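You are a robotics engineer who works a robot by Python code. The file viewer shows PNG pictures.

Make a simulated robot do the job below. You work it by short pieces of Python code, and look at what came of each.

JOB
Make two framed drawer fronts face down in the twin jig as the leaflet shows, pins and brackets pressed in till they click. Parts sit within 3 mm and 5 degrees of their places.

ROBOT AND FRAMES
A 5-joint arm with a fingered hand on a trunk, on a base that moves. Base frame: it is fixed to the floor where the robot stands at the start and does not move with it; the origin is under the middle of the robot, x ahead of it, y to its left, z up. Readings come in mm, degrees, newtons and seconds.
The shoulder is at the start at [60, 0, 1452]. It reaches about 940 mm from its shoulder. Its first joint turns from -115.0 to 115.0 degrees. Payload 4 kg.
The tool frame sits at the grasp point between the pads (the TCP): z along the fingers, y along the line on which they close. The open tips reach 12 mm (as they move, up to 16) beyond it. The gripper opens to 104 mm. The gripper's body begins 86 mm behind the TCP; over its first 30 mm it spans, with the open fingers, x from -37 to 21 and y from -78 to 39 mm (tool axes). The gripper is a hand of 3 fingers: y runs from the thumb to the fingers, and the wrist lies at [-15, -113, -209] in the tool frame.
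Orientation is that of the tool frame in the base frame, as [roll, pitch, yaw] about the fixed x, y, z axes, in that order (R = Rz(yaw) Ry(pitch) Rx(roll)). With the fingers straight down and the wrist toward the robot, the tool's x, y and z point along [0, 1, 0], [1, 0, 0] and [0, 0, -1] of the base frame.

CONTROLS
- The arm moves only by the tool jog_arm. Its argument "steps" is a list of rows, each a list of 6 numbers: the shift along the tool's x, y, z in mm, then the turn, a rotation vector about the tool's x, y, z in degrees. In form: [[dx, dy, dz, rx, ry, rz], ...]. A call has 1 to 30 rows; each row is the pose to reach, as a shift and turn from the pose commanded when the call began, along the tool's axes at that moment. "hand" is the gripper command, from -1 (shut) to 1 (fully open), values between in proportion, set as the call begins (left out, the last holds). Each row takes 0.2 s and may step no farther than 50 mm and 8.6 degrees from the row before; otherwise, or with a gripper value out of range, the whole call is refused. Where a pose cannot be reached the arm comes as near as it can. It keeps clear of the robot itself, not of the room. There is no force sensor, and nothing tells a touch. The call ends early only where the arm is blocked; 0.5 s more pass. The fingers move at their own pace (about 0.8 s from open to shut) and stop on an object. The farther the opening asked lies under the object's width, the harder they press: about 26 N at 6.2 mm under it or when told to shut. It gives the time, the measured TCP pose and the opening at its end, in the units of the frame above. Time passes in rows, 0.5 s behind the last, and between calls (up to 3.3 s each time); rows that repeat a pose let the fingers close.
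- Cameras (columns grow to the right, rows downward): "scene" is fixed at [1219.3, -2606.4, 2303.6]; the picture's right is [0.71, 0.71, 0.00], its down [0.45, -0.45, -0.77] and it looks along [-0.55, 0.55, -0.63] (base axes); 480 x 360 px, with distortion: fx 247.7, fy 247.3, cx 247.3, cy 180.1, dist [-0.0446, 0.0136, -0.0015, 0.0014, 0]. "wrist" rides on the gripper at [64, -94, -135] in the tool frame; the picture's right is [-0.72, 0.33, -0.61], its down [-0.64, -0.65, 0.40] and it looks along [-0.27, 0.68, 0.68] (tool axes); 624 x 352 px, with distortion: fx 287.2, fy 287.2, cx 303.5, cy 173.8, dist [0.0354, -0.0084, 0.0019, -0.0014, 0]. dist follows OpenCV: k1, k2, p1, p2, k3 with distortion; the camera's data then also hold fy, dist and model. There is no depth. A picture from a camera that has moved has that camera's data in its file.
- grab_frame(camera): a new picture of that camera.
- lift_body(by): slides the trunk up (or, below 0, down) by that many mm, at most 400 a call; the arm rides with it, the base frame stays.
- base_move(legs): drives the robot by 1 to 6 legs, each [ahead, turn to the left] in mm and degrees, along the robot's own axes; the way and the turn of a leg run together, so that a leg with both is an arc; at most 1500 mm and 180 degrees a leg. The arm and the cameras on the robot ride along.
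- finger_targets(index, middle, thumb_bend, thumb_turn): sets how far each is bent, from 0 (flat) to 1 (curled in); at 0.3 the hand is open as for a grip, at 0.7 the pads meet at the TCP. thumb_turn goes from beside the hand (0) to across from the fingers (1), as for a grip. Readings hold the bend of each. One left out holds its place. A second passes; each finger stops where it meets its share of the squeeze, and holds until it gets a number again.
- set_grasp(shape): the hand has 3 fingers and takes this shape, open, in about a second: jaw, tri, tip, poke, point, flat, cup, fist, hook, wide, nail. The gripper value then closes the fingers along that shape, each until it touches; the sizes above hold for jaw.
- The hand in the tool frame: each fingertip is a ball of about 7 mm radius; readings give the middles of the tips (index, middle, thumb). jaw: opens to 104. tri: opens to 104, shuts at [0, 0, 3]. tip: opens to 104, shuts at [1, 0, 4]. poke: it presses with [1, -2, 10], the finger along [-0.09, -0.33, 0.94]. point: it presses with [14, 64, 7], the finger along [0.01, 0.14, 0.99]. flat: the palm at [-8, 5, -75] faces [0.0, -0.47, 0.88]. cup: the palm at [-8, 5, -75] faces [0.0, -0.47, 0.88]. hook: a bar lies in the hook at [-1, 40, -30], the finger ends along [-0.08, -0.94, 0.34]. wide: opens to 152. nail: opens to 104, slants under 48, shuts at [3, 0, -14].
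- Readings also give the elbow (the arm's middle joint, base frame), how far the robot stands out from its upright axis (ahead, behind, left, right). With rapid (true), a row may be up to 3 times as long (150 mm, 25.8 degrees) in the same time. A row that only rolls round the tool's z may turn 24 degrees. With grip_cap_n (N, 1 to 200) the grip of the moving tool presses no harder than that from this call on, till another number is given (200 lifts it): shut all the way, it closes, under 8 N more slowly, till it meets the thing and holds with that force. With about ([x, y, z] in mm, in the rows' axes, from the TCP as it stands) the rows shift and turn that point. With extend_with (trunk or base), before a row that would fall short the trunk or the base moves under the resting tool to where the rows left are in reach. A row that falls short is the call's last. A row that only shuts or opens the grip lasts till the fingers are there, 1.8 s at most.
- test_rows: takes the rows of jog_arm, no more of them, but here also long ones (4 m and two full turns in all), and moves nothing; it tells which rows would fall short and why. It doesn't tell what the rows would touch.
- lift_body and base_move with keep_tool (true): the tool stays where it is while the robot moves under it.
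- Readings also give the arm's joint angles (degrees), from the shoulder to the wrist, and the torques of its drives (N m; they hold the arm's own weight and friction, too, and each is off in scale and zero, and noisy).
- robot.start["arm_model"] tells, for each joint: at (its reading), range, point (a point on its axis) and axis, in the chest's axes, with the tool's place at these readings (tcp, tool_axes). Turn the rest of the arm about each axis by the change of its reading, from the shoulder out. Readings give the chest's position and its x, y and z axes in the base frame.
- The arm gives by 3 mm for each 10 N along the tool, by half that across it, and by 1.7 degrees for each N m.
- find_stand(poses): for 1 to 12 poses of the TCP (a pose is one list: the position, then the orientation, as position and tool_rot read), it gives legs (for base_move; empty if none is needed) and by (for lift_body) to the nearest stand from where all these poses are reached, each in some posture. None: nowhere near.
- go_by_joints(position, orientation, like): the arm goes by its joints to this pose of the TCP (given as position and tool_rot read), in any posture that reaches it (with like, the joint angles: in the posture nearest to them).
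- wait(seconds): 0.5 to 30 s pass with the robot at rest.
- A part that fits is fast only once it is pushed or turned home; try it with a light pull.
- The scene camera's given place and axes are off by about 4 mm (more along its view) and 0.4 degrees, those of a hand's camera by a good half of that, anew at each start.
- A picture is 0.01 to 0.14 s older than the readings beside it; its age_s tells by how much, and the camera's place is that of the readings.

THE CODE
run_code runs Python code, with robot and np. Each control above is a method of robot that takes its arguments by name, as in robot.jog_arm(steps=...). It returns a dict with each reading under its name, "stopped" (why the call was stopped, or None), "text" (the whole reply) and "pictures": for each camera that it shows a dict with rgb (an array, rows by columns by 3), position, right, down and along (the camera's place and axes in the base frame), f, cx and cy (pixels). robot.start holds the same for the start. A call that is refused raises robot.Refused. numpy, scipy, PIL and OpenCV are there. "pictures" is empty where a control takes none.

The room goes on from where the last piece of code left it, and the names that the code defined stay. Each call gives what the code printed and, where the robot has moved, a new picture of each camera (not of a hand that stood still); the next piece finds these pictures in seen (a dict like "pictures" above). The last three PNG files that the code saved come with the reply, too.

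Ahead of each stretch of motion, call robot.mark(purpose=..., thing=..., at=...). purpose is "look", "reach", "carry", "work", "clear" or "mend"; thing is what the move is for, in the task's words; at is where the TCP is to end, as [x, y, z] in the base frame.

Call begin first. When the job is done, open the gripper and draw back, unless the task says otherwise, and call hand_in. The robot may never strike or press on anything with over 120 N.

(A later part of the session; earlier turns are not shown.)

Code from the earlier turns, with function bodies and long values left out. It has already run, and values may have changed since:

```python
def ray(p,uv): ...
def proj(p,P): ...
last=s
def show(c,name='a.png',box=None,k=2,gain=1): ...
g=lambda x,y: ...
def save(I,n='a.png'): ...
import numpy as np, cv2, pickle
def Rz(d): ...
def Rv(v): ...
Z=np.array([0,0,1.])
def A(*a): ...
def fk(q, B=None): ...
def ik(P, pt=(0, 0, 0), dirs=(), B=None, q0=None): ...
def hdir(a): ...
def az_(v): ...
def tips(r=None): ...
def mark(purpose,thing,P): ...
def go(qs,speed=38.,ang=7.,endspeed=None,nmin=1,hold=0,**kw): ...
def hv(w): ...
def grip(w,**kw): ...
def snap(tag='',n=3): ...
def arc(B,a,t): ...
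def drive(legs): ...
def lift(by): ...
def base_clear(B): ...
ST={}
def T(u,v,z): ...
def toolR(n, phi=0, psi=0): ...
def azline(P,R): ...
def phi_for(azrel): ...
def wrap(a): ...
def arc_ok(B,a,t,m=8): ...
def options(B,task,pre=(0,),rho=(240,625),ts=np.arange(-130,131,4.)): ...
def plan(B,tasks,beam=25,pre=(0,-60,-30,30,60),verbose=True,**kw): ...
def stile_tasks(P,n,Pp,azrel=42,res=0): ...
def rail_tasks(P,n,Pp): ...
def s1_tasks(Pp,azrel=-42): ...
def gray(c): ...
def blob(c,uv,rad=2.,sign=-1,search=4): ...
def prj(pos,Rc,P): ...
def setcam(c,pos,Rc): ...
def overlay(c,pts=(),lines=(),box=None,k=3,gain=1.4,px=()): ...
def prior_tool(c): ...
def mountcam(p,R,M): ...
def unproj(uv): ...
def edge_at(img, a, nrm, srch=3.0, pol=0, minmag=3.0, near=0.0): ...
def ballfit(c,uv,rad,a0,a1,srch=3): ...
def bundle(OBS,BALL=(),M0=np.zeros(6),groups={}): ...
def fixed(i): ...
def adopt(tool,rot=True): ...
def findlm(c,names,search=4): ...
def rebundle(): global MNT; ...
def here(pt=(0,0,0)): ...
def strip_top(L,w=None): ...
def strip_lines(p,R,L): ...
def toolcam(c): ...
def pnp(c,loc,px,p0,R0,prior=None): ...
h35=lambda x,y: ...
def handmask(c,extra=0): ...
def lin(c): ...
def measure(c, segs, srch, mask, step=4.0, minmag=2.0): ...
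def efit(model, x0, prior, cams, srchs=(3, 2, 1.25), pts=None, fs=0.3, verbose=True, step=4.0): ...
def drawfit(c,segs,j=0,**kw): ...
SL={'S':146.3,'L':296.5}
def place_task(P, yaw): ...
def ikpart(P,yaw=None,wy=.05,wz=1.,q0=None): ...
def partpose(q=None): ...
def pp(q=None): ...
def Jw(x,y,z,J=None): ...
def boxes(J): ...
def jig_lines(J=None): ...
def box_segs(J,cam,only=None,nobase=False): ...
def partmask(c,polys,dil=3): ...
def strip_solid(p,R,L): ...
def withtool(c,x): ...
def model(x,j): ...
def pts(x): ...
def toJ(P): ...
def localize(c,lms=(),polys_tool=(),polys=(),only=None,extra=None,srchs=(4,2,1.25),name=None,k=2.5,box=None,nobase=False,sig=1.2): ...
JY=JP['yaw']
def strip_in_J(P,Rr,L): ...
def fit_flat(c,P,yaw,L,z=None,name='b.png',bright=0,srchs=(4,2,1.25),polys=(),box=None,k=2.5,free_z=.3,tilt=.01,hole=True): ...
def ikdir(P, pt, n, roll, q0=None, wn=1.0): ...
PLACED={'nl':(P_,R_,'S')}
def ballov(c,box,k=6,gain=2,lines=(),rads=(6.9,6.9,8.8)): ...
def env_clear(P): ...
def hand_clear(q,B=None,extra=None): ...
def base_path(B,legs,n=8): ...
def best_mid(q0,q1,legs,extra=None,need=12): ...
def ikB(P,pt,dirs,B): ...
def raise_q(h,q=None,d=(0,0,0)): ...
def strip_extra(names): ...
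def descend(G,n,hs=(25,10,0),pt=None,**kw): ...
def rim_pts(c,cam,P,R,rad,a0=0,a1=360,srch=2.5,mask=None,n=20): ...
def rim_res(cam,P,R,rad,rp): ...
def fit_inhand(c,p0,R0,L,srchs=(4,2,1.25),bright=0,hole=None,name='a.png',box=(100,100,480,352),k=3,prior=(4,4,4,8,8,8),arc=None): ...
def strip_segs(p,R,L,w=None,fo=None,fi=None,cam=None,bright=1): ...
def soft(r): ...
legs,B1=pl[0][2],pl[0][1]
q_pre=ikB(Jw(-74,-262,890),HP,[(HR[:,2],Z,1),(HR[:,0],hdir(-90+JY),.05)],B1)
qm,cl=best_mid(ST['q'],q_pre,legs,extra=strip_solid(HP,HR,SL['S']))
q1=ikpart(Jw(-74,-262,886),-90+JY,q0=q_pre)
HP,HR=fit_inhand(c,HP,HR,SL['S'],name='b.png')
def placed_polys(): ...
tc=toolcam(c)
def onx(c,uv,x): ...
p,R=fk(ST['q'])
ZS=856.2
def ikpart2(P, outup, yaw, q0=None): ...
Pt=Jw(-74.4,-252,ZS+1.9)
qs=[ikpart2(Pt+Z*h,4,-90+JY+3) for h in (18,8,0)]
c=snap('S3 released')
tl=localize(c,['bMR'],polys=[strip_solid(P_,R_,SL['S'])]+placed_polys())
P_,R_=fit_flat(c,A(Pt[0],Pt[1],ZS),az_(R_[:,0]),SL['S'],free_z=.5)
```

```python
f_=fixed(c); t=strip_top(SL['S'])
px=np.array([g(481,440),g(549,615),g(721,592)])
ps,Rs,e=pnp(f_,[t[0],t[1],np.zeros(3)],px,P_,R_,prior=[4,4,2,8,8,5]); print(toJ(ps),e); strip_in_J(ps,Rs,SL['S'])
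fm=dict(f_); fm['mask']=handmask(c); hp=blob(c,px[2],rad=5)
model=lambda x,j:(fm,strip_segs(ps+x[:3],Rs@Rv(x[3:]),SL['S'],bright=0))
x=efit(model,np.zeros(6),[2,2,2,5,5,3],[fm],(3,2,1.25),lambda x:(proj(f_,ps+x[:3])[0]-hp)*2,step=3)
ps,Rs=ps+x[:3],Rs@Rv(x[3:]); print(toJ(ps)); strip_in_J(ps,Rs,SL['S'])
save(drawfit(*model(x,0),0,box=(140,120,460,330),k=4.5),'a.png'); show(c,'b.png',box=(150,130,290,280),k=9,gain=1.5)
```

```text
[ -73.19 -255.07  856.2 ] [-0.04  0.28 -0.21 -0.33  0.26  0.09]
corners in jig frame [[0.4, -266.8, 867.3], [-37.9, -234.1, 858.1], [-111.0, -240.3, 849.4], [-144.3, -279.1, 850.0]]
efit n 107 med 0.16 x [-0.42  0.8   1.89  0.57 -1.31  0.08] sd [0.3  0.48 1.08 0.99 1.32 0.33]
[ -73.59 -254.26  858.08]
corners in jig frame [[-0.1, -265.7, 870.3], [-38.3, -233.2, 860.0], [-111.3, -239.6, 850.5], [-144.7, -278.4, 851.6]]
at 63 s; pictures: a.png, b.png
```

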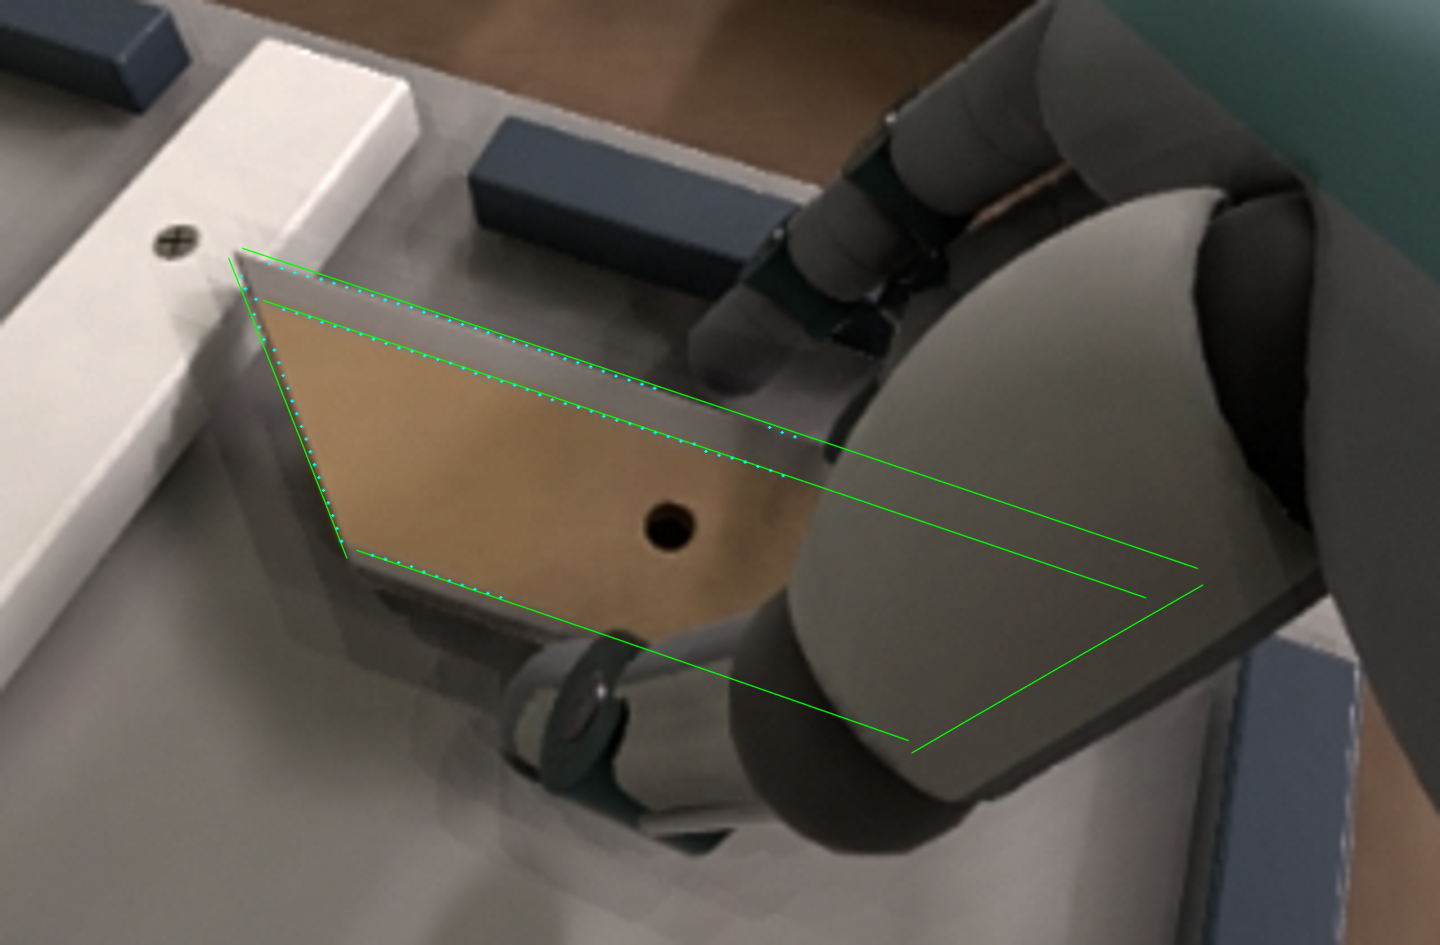

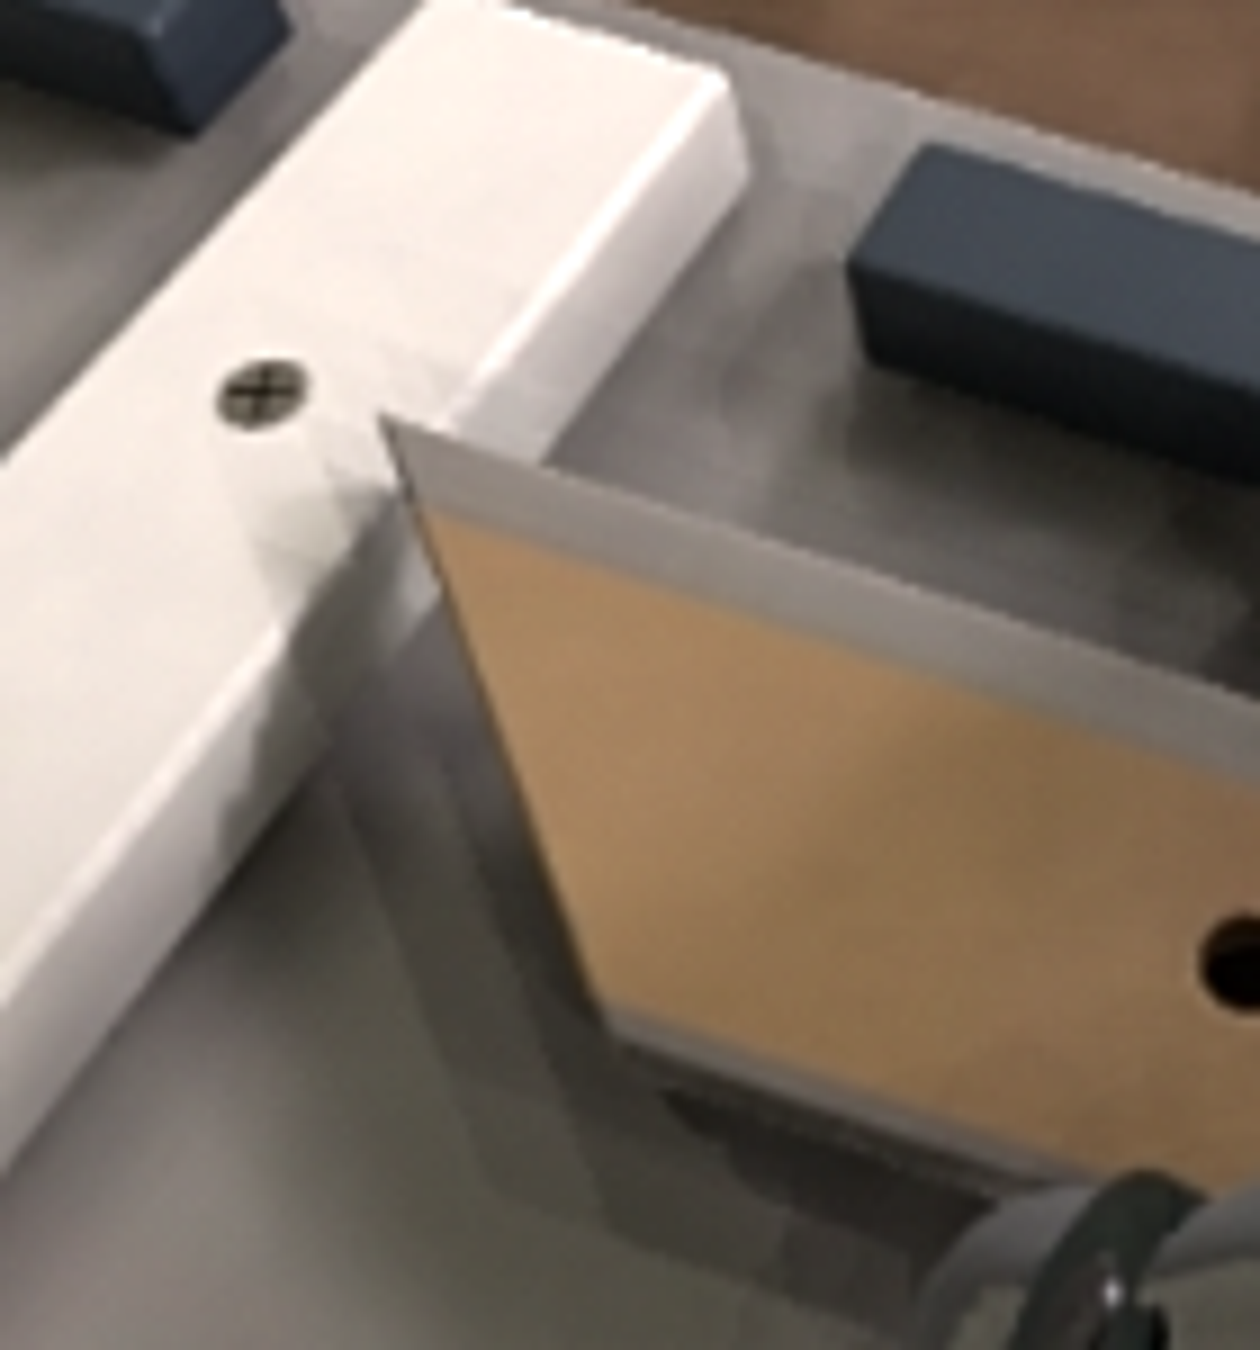

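```python
TH=A(0.3,-31.2,3.2); IX=A(0,29.3,3.9)
R=fk(ST['q'])[1]; n0=az_(R[:,1]); print(n0,np.degrees(np.arcsin(-R[2,1])))
nn=n0+9
qa=ikdir(Jw(-74.3,-222.5,858),TH,nn-2,-10); qb=ikdir(Jw(-75,-232,857.3),TH,nn,-15); qc=ikdir(Jw(-76,-246,857.3),TH,nn,-15); qd=ikdir(Jw(-75,-254.3,857.3),TH,nn,-15)
for q in (qa,qb,qc,qd): p,R=fk(q); print(q,toJ(p+R@IX),np.degrees(np.arccos(-R[2,2])),toJ(p+R@A(-12,33,-19)),toJ(p+R@A(-28,-60,-80)))
```

```text
-86.97315304779673 7.125509210317623
[-34.65  63.25 122.03 -65.11  47.11] [ -64.85 -281.45  867.79] 41.1496572373973 [ -88.19 -287.08  878.06] [-154.26 -198.33  897.69]
[-34.14  64.47 121.17 -68.72  42.48] [ -63.72 -289.53  872.25] 41.00942165650584 [ -86.79 -294.87  883.25] [-155.29 -206.65  895.56]
[-33.06  63.83 119.84 -65.9   41.02] [ -64.74 -303.54  872.24] 39.53777829657469 [ -87.55 -308.66  883.88] [-155.06 -219.87  897.55]
[-32.56  63.6  118.8  -64.24  40.34] [ -63.75 -311.84  872.24] 38.866825928907694 [ -86.43 -316.85  884.17] [-153.47 -227.82  898.45]
at 63 s; pictures: none, as the robot has not moved
```

```python
mark('work','push the short strip against the right stop',fk(qd)[0])
go([qa,qb,qc,qd],speed=9,ang=5,endspeed=2); print(last['fingertips'])
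c=snap('S3 pushed')
tl=localize(c,['bMR'],polys=[strip_solid(Jw(-74,-280,ZS),Rz(-90+JY),SL['S'])]+placed_polys(),name='a.png'); 
P_,R_=fit_flat(c,Jw(-74.5,-279.5,ZS),-90+JY,SL['S'],free_z=1)
print([toJ(tl[0]+tl[1]@t).round(1) for t in tips()])
```

```text
t 66.0 tcp [ 616.8 -145.2  866.9] read-cmd [-0.6 -0.1 -0.8] [-0.1 -0.1  0.2] dq [-0.2  0.6 -0.7 -0.4 -0.1] w 43.6 cz 1233.7 tq [  0.07 -17.77  -3.26  -0.57   0.  ]
[[-0.1, 29.2, 3.8], [-9.2, -3.7, -47.1], [0.7, -31.4, 3.3]]
[('bMR', [1.8, 0.4])]
efit n 204 med 0.06 x [ 1.62  0.24 -1.   -0.02 -0.06 -0.08] sd [0.3  0.3  0.34 0.07 0.06 0.05]
efit n 119 med 0.08 x [-0.72  0.07 -0.68 -0.   -0.   -0.17] sd [0.15 0.18 0.21 0.01 0.01 0.1 ]
hole J [ -75.22 -279.41  855.52] yaw J -90.17 tilt [-0. -0.]
corners in jig frame [[-2.1, -297.7, 855.5], [-38.2, -261.4, 855.5], [-112.1, -261.2, 855.5], [-148.4, -297.3, 855.5]]
[array([ -63.3, -312.1,  871.8]), array([-107.9, -278.8,  897.5]), array([ -74.1, -254.4,  856.7])]
at 66 s; pictures: scene, wrist, a.png, b.png
```

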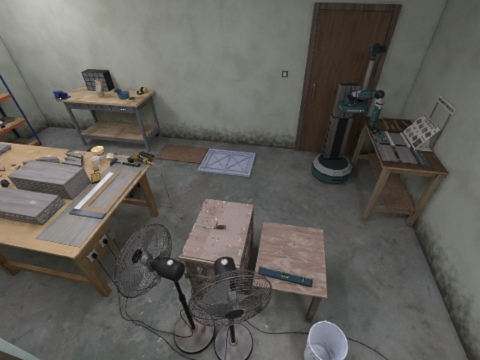

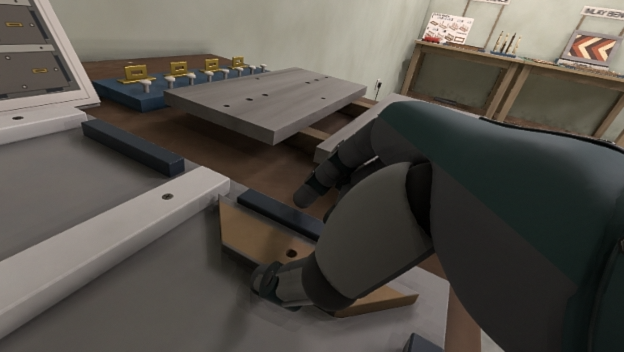

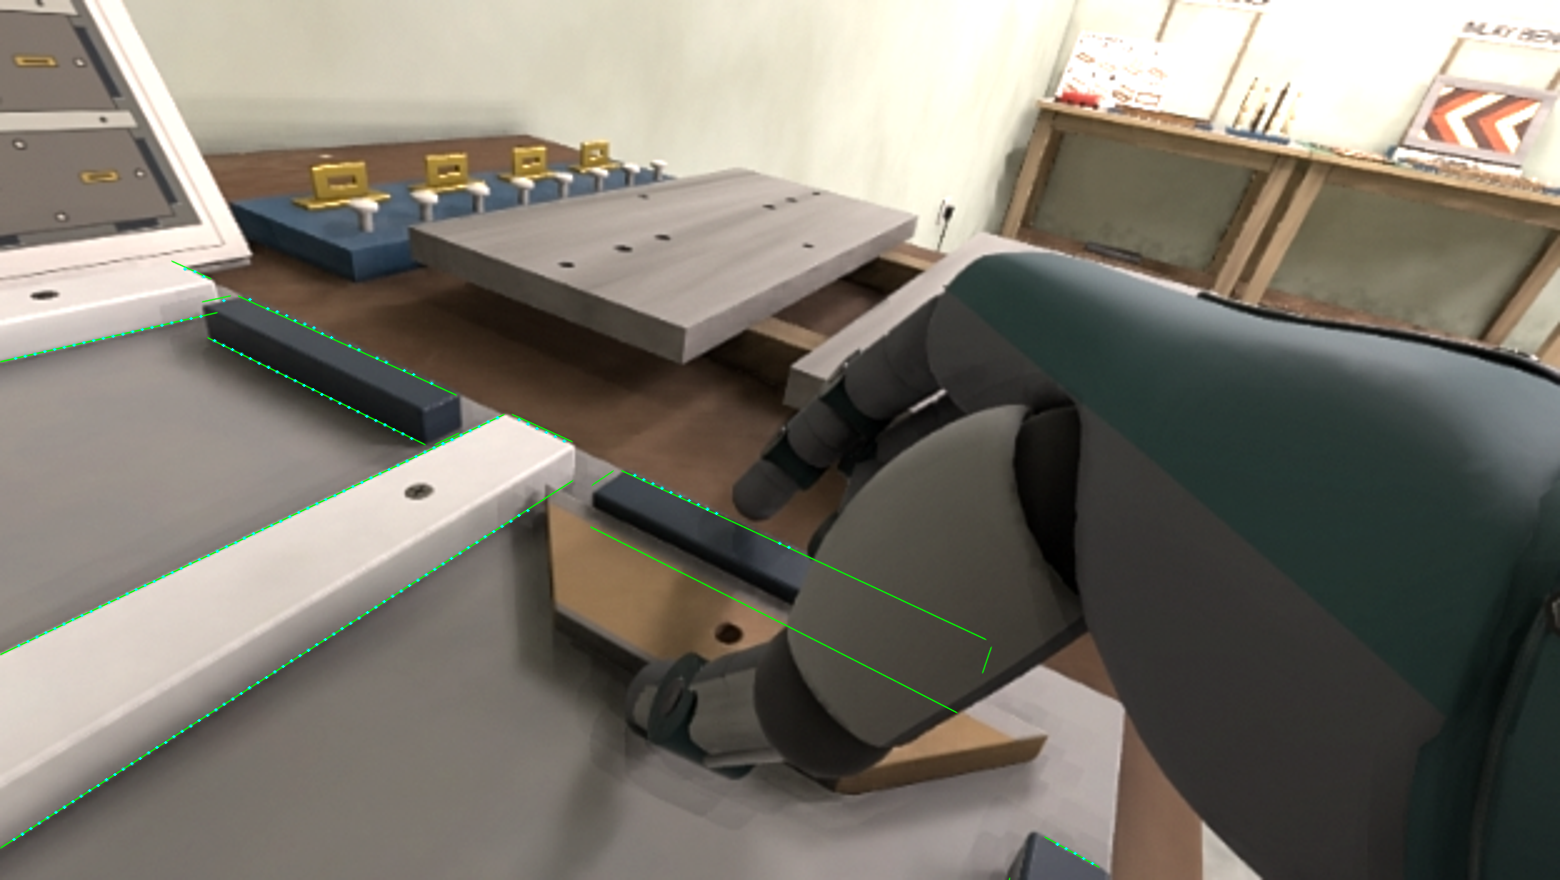

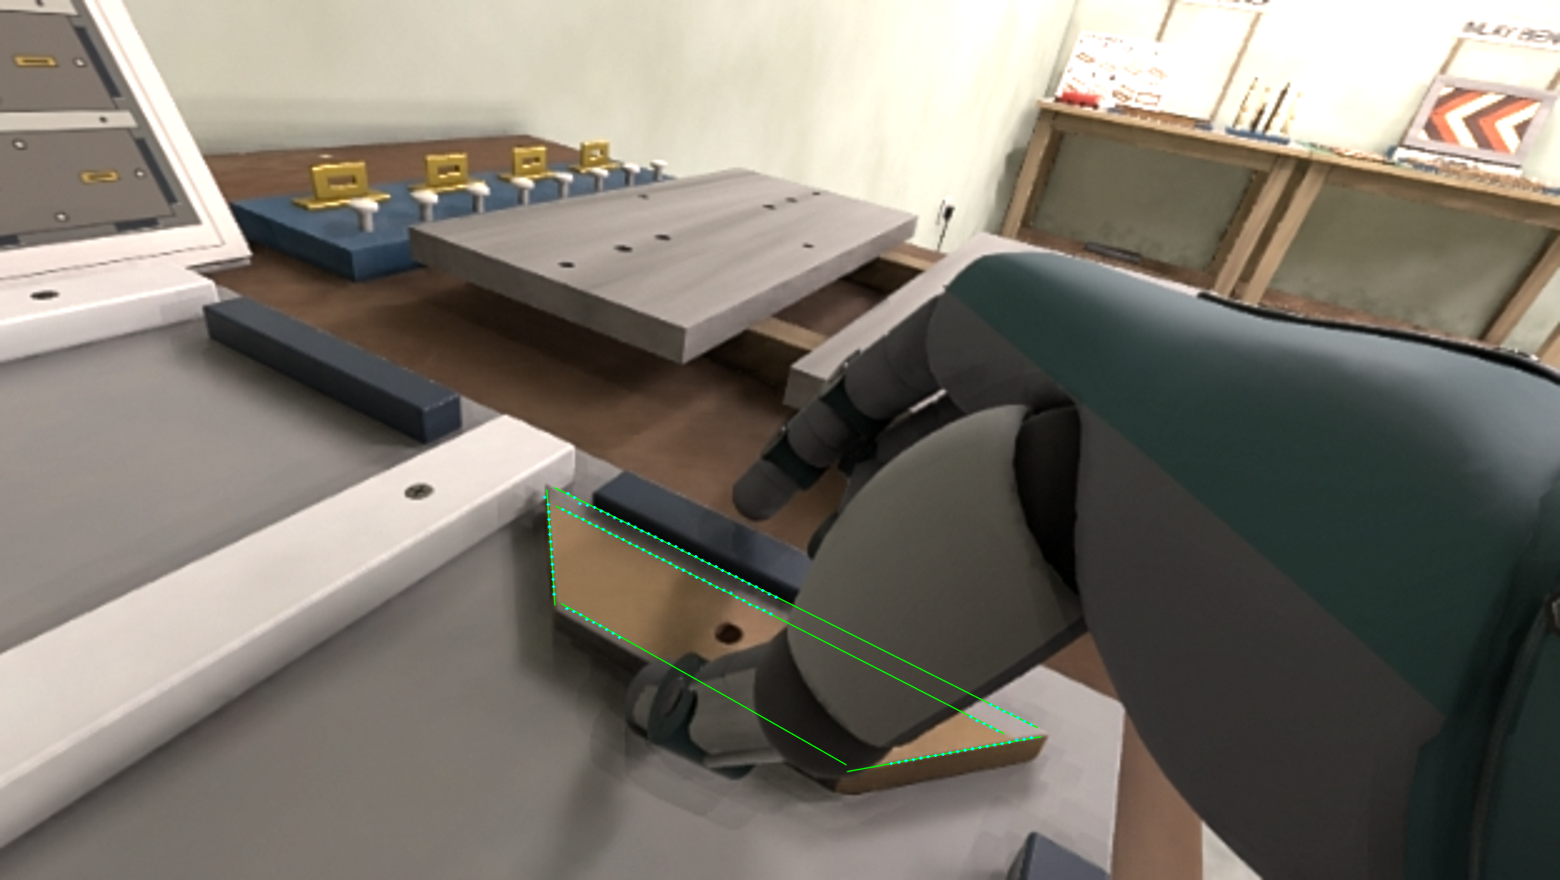

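```python
adopt(tl); T0=toJ(here(TH)); print(T0)
qe=ikdir(Jw(T0[0]+1.9,T0[1]-1.3,T0[2]),TH,nn,-15)
go([qe],speed=3,endspeed=1,nmin=2); print(last['fingertips'])
c=snap('S3 pushed2')
tl=localize(c,['bMR'],polys=[strip_solid(Jw(-74,-280,ZS),Rz(-90+JY),SL['S'])]+placed_polys()); 
P_,R_=fit_flat(c,Jw(-74,-279.5,ZS),-90+JY,SL['S'],free_z=1,name=None)
print([toJ(tl[0]+tl[1]@t).round(1) for t in tips()])
```

```text
dp [ 3.8 -0.7 -0.6] dR [-0.48 -0.35  0.1 ]
[ -74.41 -254.66  856.62]
t 66.7 tcp [ 617.5 -146.   867.2] read-cmd [-2.3  0.7  0.2] [0.  0.2 0.2] dq [-0.3  0.5 -0.5 -0.6 -0.2] w 44.2 cz 1233.7 tq [  0.73 -17.69  -4.89  -0.98   0.01]
[[-0.1, 29.2, 3.8], [-9.2, -3.7, -47.1], [-0.4, -32.4, 2.5]]
[('bMR', [1.8, 0.3])]
efit n 199 med 0.06 x [ 1.55  0.3  -1.15 -0.06 -0.13 -0.1 ] sd [0.3  0.3  0.34 0.07 0.06 0.06]
efit n 124 med 0.08 x [-1.35  0.1  -0.55 -0.   -0.   -0.12] sd [0.14 0.17 0.21 0.01 0.01 0.09]
hole J [ -75.35 -279.37  855.65] yaw J -90.12 tilt [-0. -0.]
corners in jig frame [[-2.2, -297.6, 855.7], [-38.4, -261.4, 855.7], [-112.3, -261.2, 855.7], [-148.5, -297.3, 855.7]]
[array([ -61.9, -312.4,  872. ]), array([-106.5, -279.2,  897.8]), array([ -74.2, -254. ,  856.7])]
at 67 s; pictures: scene, wrist
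```

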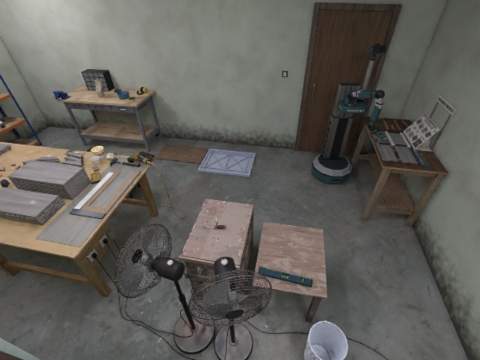

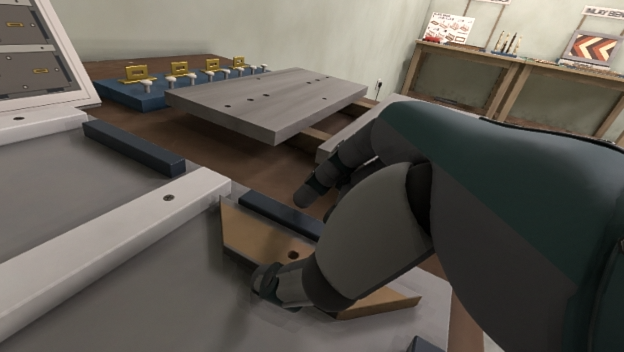

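```python
qe=ikdir(Jw(T0[0]+5,T0[1]-.5,T0[2]),TH,nn,-15)
go([qe],speed=3,endspeed=1,nmin=3); print(last['fingertips'])
c=snap('S3 pushed3')
tl=localize(c,['bMR'],polys=[strip_solid(Jw(-74,-280,ZS),Rz(-90+JY),SL['S'])]+placed_polys()); 
P_,R_=fit_flat(c,Jw(-74,-279.5,ZS),-90+JY,SL['S'],free_z=1,box=(170,150,440,340),k=5)
print([toJ(tl[0]+tl[1]@t).round(1) for t in tips()])
```

```text
t 68.1 tcp [ 621.2 -144.3  867.3] read-cmd [-1.7  1.6  0.3] [0.1 0.3 0.3] dq [-0.2  0.5 -0.5 -0.2 -0.2] w 42.8 cz 1233.7 tq [  0.99 -18.68  -5.52  -1.01   0.  ]
[[-0.1, 29.2, 3.8], [-9.2, -3.7, -47.1], [-0.2, -30.1, 2.6]]
[('bMR', [0.8, 0.8])]
efit n 203 med 0.07 x [ 1.16 -0.1  -0.79  0.   -0.12 -0.15] sd [0.29 0.3  0.33 0.07 0.06 0.06]
efit n 125 med 0.09 x [-1.07  0.07 -0.66  0.   -0.   -0.15] sd [0.12 0.17 0.2  0.01 0.01 0.09]
hole J [ -75.06 -279.41  855.54] yaw J -90.15 tilt [ 0. -0.]
corners in jig frame [[-2.0, -297.7, 855.5], [-38.1, -261.4, 855.5], [-112.0, -261.2, 855.5], [-148.3, -297.3, 855.5]]
[array([ -58.8, -311.5,  871.4]), array([-103.6, -278.6,  897.1]), array([ -70.6, -255.2,  857. ])]
at 68 s; pictures: scene, wrist, b.png
```

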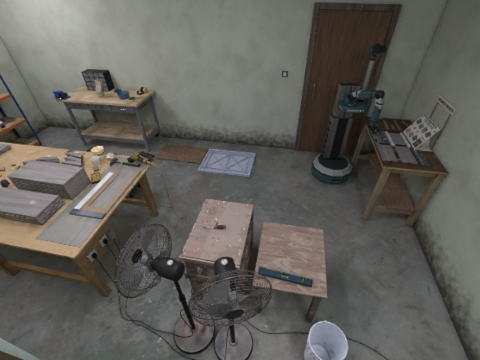

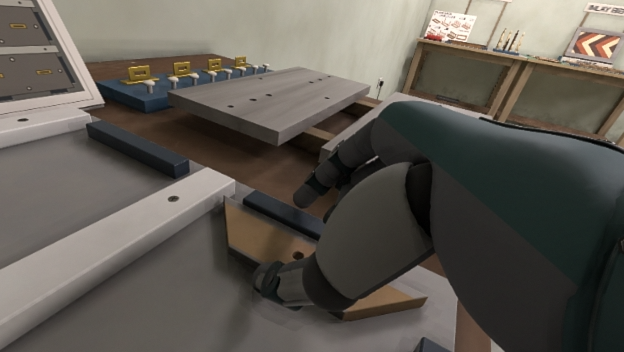

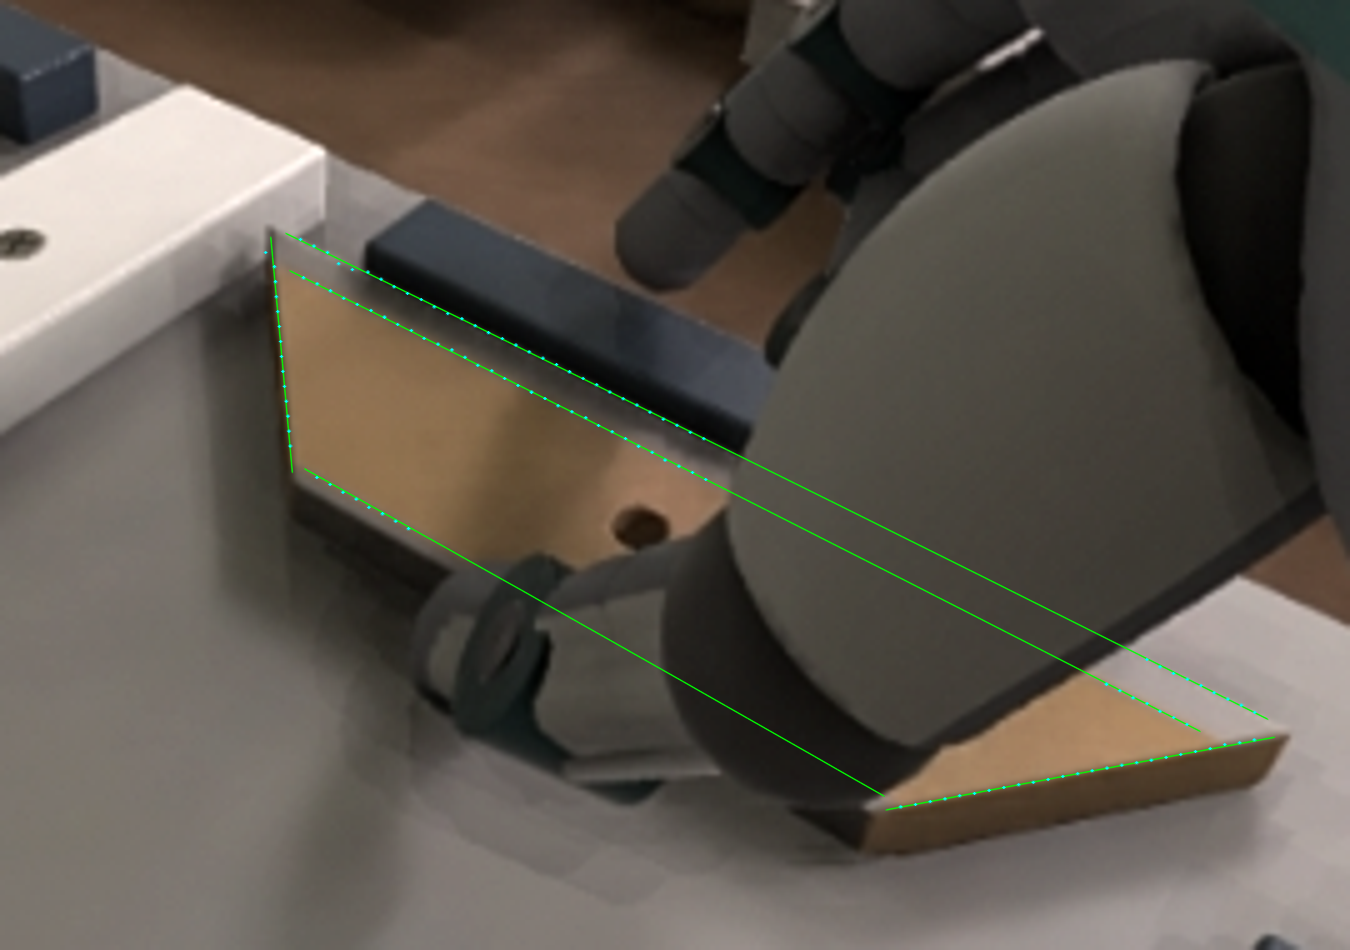

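```python
adopt(tl)
mark('work','slide the short strip into the back corner',Jw(-72,-300,875))
zt=855.6+9.3
qs=[ikdir(Jw(-72,-253,860),TH,nn,-12),ikdir(Jw(-74,-260,868.5),TH,nn,-8),ikdir(Jw(-76,-275,868),TH,nn,-5),ikdir(Jw(-76,-278,zt-1.8),TH,nn,-5)]
go(qs,speed=9,ang=4,endspeed=2); print(last['fingertips'])
ca=snap('S3 top')
go([ikdir(Jw(-72,-278.3,zt-1.8),TH,nn,-5)],speed=2,endspeed=1.5,nmin=3); print(last['fingertips'])
c=snap('S3 dragged')
for cc in (ca,c):
    tl=localize(cc,['bMR'],polys=[strip_solid(Jw(-74,-280,ZS),Rz(-90+JY),SL['S'])]+placed_polys()); 
    P_,R_=fit_flat(cc,Jw(-74,-279.5,855.7),-90+JY,SL['S'],free_z=1,box=(170,150,440,340),k=5)
    print([toJ(tl[0]+tl[1]@t).round(1) for t in tips(cc['r'])])
```

```text
dp [ 3.2  0.4 -0.8] dR [-0.39 -0.18  0.14]
t 70.3 tcp [ 615.1 -165.8  868. ] read-cmd [-2.3  4.3 -0.5] [ 0.7  0.3 -0.1] dq [-0.3  0.3 -0.2  0.2  0.4] w 52.2 cz 1233.3 tq [  7.19 -21.48 -12.15  -2.5   -0.74]
[[-0.1, 29.2, 3.8], [-9.2, -3.7, -47.1], [5.0, -41.0, 2.6]]
t 71.5 tcp [ 618.8 -161.3  869.1] read-cmd [-2.5  9.   0.7] [ 1.4  0.3 -0.2] dq [-0.5 -0.   0.3  0.8  1. ] w 41.8 cz 1233.2 tq [  9.18 -22.54 -15.99  -3.29  -0.85]
[[-0.1, 29.2, 3.8], [-9.2, -3.7, -47.1], [-0.5, -38.8, 2.6]]
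[('bMR', [2.2, 0.6])]
efit n 184 med 0.08 x [ 2.03  0.21 -1.88 -0.07 -0.13 -0.09] sd [0.18 0.21 0.29 0.09 0.07 0.06]
efit n 133 med 0.15 x [ 0.02  0.57 -0.06 -0.    0.   -0.24] sd [0.35 0.19 0.37 0.01 0.01 0.06]
hole J [ -73.97 -278.93  855.64] yaw J -90.24 tilt [-0.  0.]
corners in jig frame [[-0.9, -297.3, 855.6], [-36.9, -261.0, 855.6], [-110.8, -260.7, 855.6], [-147.2, -296.7, 855.6]]
[array([ -65.1, -332.8,  866.7]), array([-103.9, -303.5,  904.1]), array([ -74.3, -263. ,  864.8])]
[('bMR', [-0.4, -0.0])]
efit n 185 med 0.06 x [ 0.74 -0.43 -2.12 -0.06 -0.19 -0.14] sd [0.22 0.24 0.37 0.09 0.07 0.06]
efit n 132 med 0.12 x [ 0.45  0.33 -0.49 -0.    0.   -0.25] sd [0.33 0.19 0.37 0.01 0.01 0.06]
hole J [ -73.54 -279.18  855.21] yaw J -90.25 tilt [-0.  0.]
corners in jig frame [[-0.5, -297.6, 855.2], [-36.5, -261.2, 855.2], [-110.4, -260.9, 855.2], [-146.8, -297.0, 855.2]]
[array([ -62. , -329.3,  866.9]), array([-100.9, -300.5,  904.4]), array([ -75.1, -262.7,  863.3])]
at 72 s; pictures: scene, wrist, b.png
```

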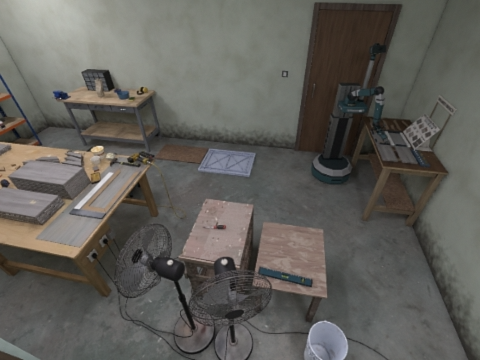

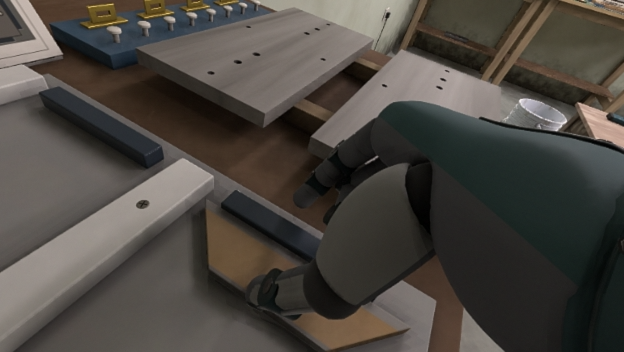

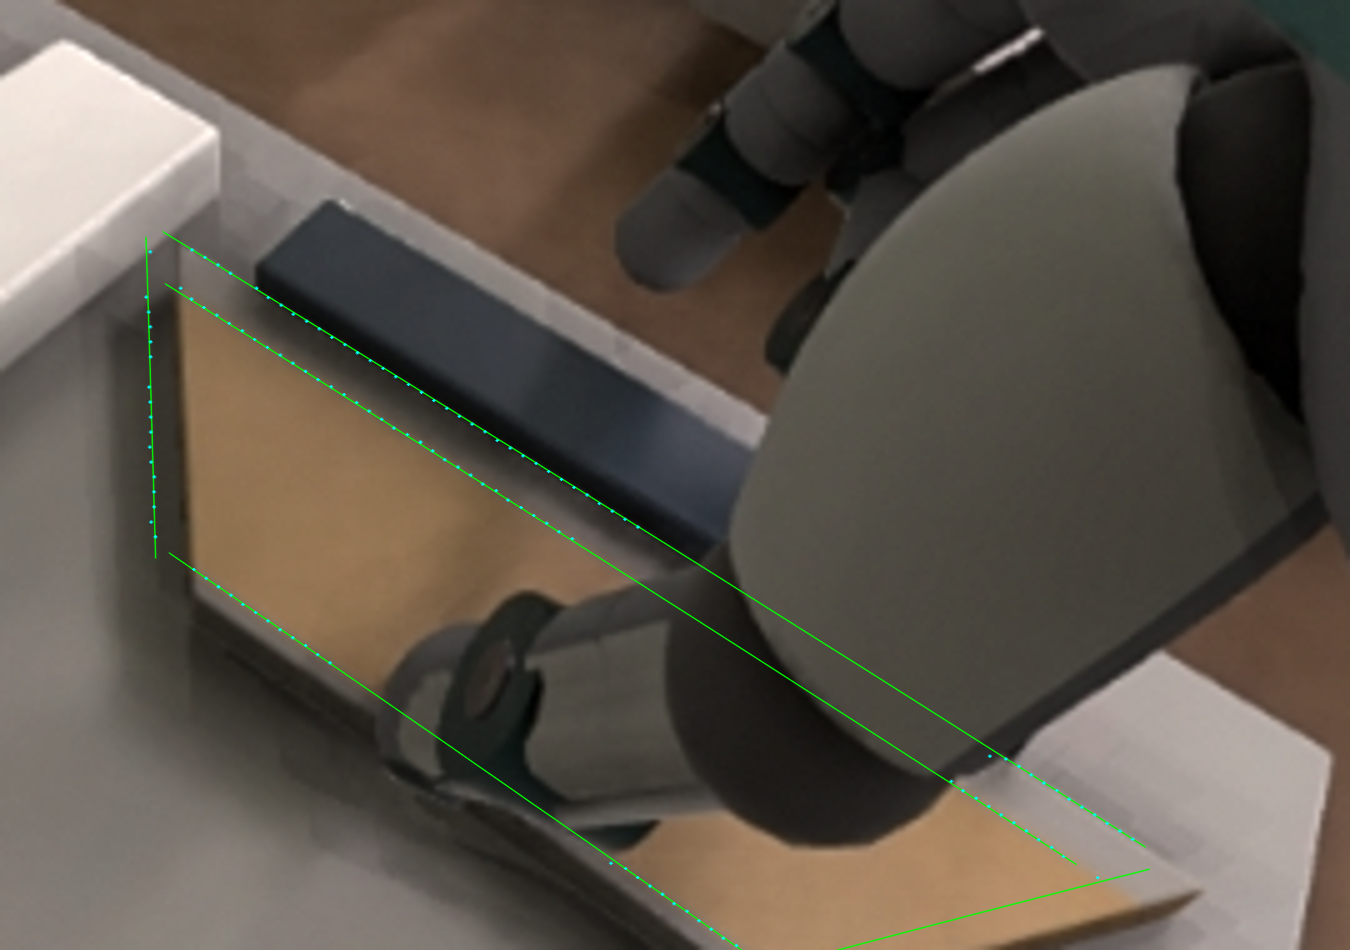

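```python
for cc in (ca,c):
    P_,R_=fit_flat(cc,Jw(-79.5,-279.5,855.7),-90+JY,SL['S'],free_z=1,box=(170,150,440,352),k=5)
```

```text
efit n 155 med 0.11 x [ 0.84  0.11 -0.93 -0.   -0.   -0.23] sd [0.09 0.09 0.18 0.01 0.01 0.06]
hole J [ -78.66 -279.41  854.77] yaw J -90.23 tilt [-0. -0.]
corners in jig frame [[-5.6, -297.8, 854.8], [-41.6, -261.5, 854.8], [-115.5, -261.2, 854.8], [-151.9, -297.2, 854.8]]
efit n 157 med 0.1 x [ 1.11 -0.08 -1.28 -0.   -0.   -0.23] sd [0.09 0.09 0.19 0.01 0.01 0.06]
hole J [ -78.39 -279.6   854.42] yaw J -90.23 tilt [-0. -0.]
corners in jig frame [[-5.3, -298.0, 854.4], [-41.4, -261.7, 854.4], [-115.3, -261.4, 854.4], [-151.6, -297.4, 854.4]]
at 72 s; pictures: b.png
```

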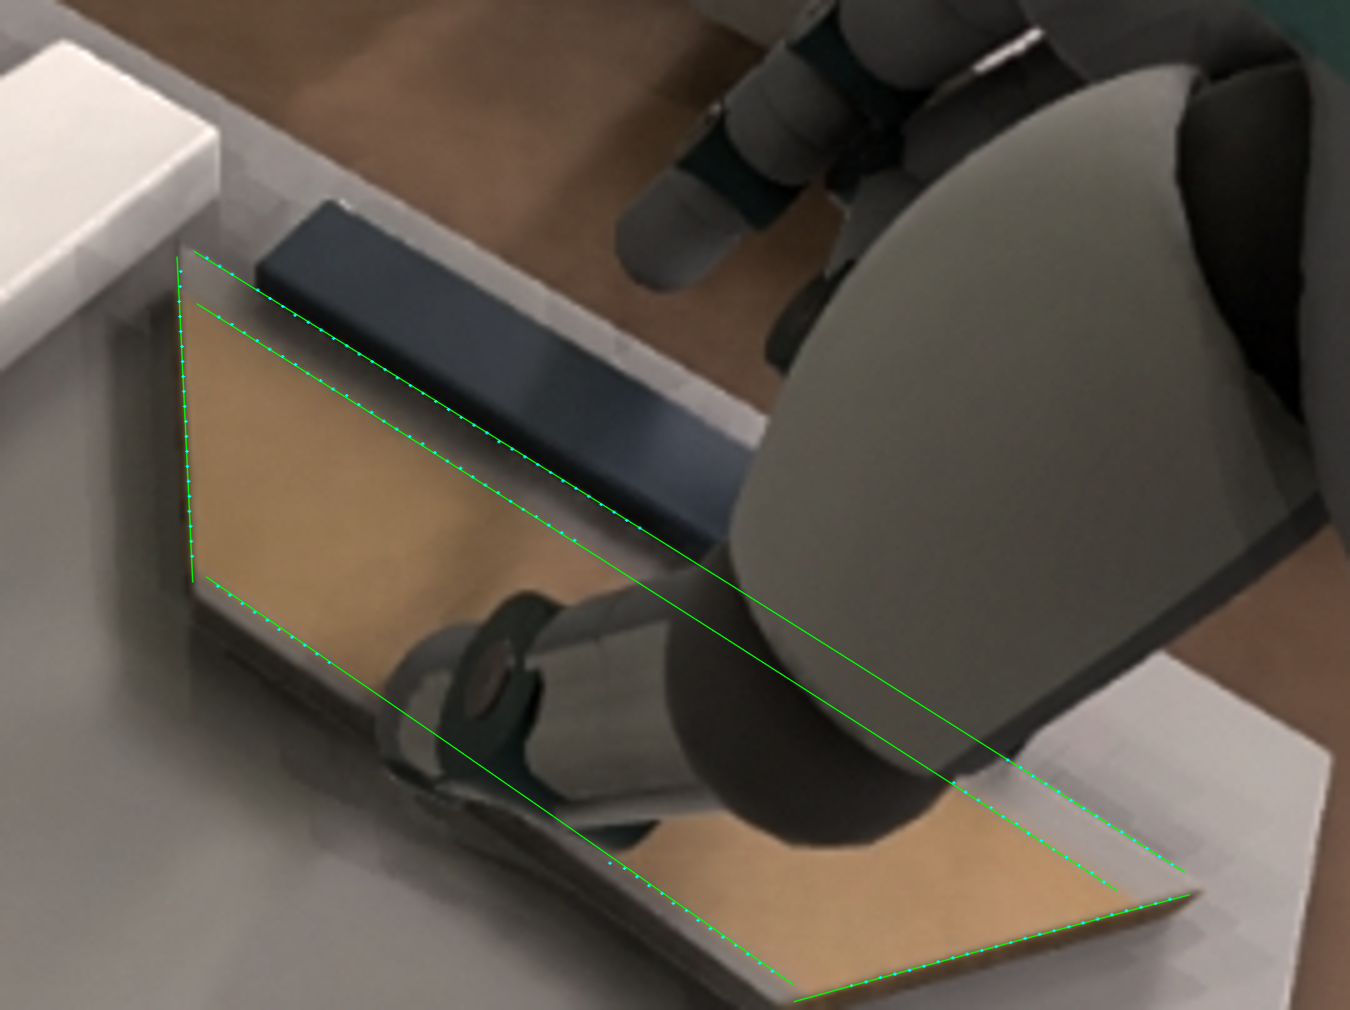

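```python
mark('mend','slide the short strip back into its corner',Jw(-66,-290,875))
go([ikdir(Jw(-72,-268,zt-1.5),TH,nn,-5),ikdir(Jw(-68,-267,zt-1.5),TH,nn,-5),ikdir(Jw(-64.5,-266.5,zt-1.5),TH,nn,-5)],speed=4,endspeed=1.5); print(last['fingertips'])
c=snap('S3 dragged2')
tl=localize(c,['bMR'],polys=[strip_solid(Jw(-74,-280,ZS),Rz(-90+JY),SL['S'])]+placed_polys()); 
P_,R_=fit_flat(c,Jw(-75,-279.5,855.4),-90+JY,SL['S'],free_z=1,box=(170,150,440,352),k=5)
print([toJ(tl[0]+tl[1]@t).round(1) for t in tips()])
```

```text
t 73.6 tcp [ 624.4 -153.7  869.7] read-cmd [-4.2  4.7  1. ] [1.  0.7 0.2] dq [-0.4 -0.2  0.1  1.1  0.2] w 39.6 cz 1233.4 tq [  2.61 -20.14 -13.68  -2.5   -0.05]
[[-0.1, 29.2, 3.8], [-9.2, -3.7, -47.1], [-7.0, -32.0, 3.2]]
[('bMR', [0.8, 1.0])]
efit n 200 med 0.07 x [ 1.24 -0.21 -1.28 -0.   -0.12 -0.21] sd [0.21 0.26 0.36 0.09 0.07 0.06]
efit n 156 med 0.09 x [-3.1  -0.27 -1.07 -0.   -0.   -0.24] sd [0.09 0.11 0.2  0.01 0.01 0.06]
hole J [ -78.11 -279.71  854.33] yaw J -90.24 tilt [-0. -0.]
corners in jig frame [[-5.0, -298.1, 854.3], [-41.1, -261.8, 854.3], [-115.0, -261.5, 854.3], [-151.3, -297.5, 854.3]]
[array([ -55.8, -320.8,  868. ]), array([ -95.8, -292.4,  904.7]), array([ -73.3, -262.2,  860.8])]
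at 74 s; pictures: scene, wrist, b.png
```

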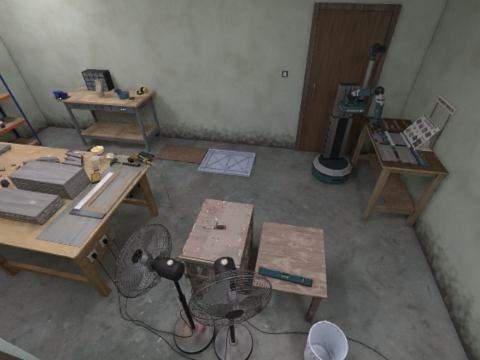

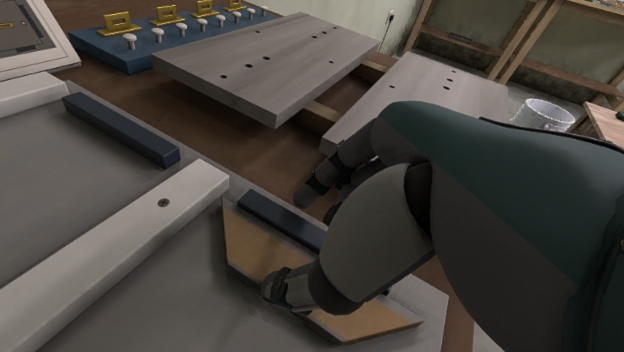

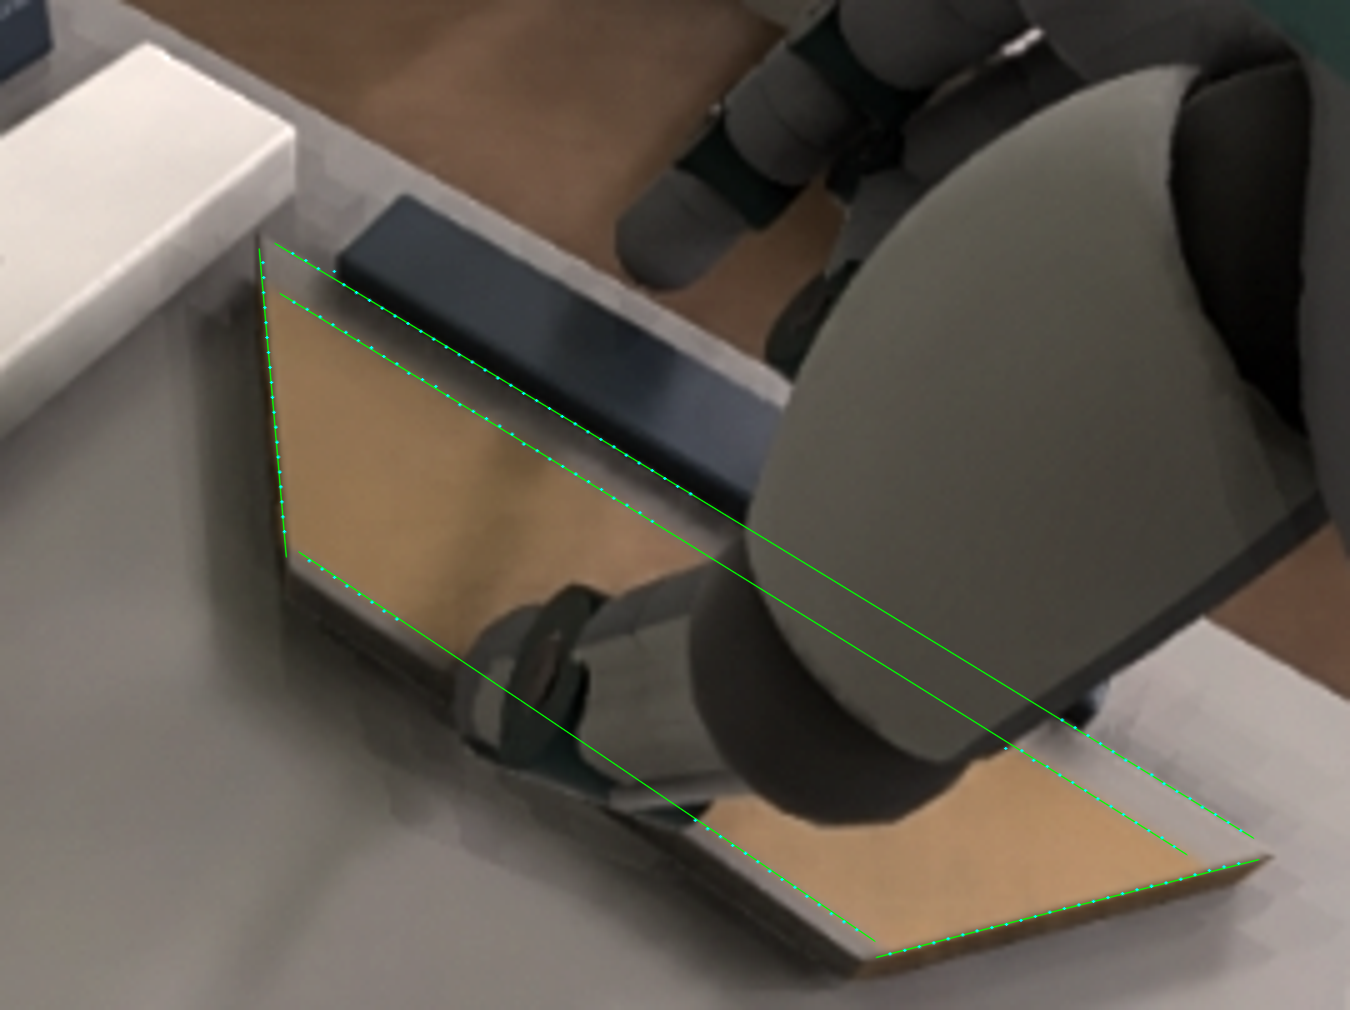

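```python
n2=-66
qs=[ikdir(Jw(-73,-260,866),TH,nn,-6),ikdir(Jw(-80,-254,876),TH,nn+2,-9),ikdir(Jw(-115,-257,878),TH,n2-3,-14),ikdir(Jw(-131.5,-261.5,868),TH,n2,-15),ikdir(Jw(-131.5,-261.8,857.6),TH,n2,-15)]
for q in qs: p,R=fk(q); print(q,toJ(p+R@IX),np.degrees(np.arccos(-R[2,2])).round(),toJ(p+R@A(-12,33,-19)),toJ(p+R@A(0,-38,-11)))
go(qs,speed=14,ang=5,endspeed=2); print(last['fingertips'])
c=snap('S3 front')
tl=localize(c,['bMR'],polys=[strip_solid(Jw(-78,-280,ZS),Rz(-90+JY),SL['S'])]+placed_polys()); 
P_,R_=fit_flat(c,Jw(-78,-279.5,855.4),-90+JY,SL['S'],free_z=1)
print([toJ(tl[0]+tl[1]@t).round(1) for t in tips()])
```

```text
[-32.16  57.8  117.21 -46.68  41.34] [ -61.5  -319.14  871.57] 32.0 [ -82.86 -325.59  885.15] [ -82.05 -253.58  877.18]
[-32.26  56.25 120.27 -50.27  38.39] [ -66.54 -312.34  884.72] 32.0 [ -87.61 -318.73  898.76] [ -89.2  -247.28  886.87]
[-30.17  54.29 124.4  -53.14  25.91] [ -95.01 -312.39  891.9 ] 25.0 [-113.57 -318.56  909.2 ] [-123.47 -249.68  889.07]
[-28.91  55.25 124.63 -53.87  20.49] [-108.79 -315.56  882.93] 23.0 [-126.   -321.53  901.64] [-139.51 -253.96  879.27]
[-28.89  57.12 123.55 -54.66  20.47] [-108.79 -315.86  872.53] 23.0 [-125.99 -321.83  891.25] [-139.5  -254.26  868.87]
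t 76.5 tcp [ 566.6 -153.3  867.9] read-cmd [-1.1 -1.6 -0.6] [ 0.1 -0.1 -0. ] dq [-0.2  0.7 -0.6 -0.5  0.1] w 42.0 cz 1232.9 tq [ -0.19 -17.56  -3.05  -0.67   0.1 ]
[[-0.1, 29.2, 3.8], [-9.2, -3.7, -47.1], [-0.1, -29.7, 2.7]]
[('bMR', [-0.7, 0.3])]
efit n 197 med 0.11 x [-0.1   0.02 -0.49  0.01 -0.09 -0.16] sd [0.1  0.26 0.18 0.09 0.04 0.07]
efit n 43 med 0.24 x [ 0.93  2.28 -0.    0.   -0.   -0.37] sd [0.52 0.72 0.83 0.01 0.01 0.33]
hole J [ -77.03 -277.24  855.4 ] yaw J -90.37 tilt [ 0. -0.]
corners in jig frame [[-4.0, -295.8, 855.4], [-40.0, -259.4, 855.4], [-113.9, -258.9, 855.4], [-150.3, -294.9, 855.4]]
[array([-109.8, -317.3,  872.5]), array([-148.5, -286.1,  908.3]), array([-132. , -264.6,  858.3])]
at 76 s; pictures: scene, wrist, b.png
```

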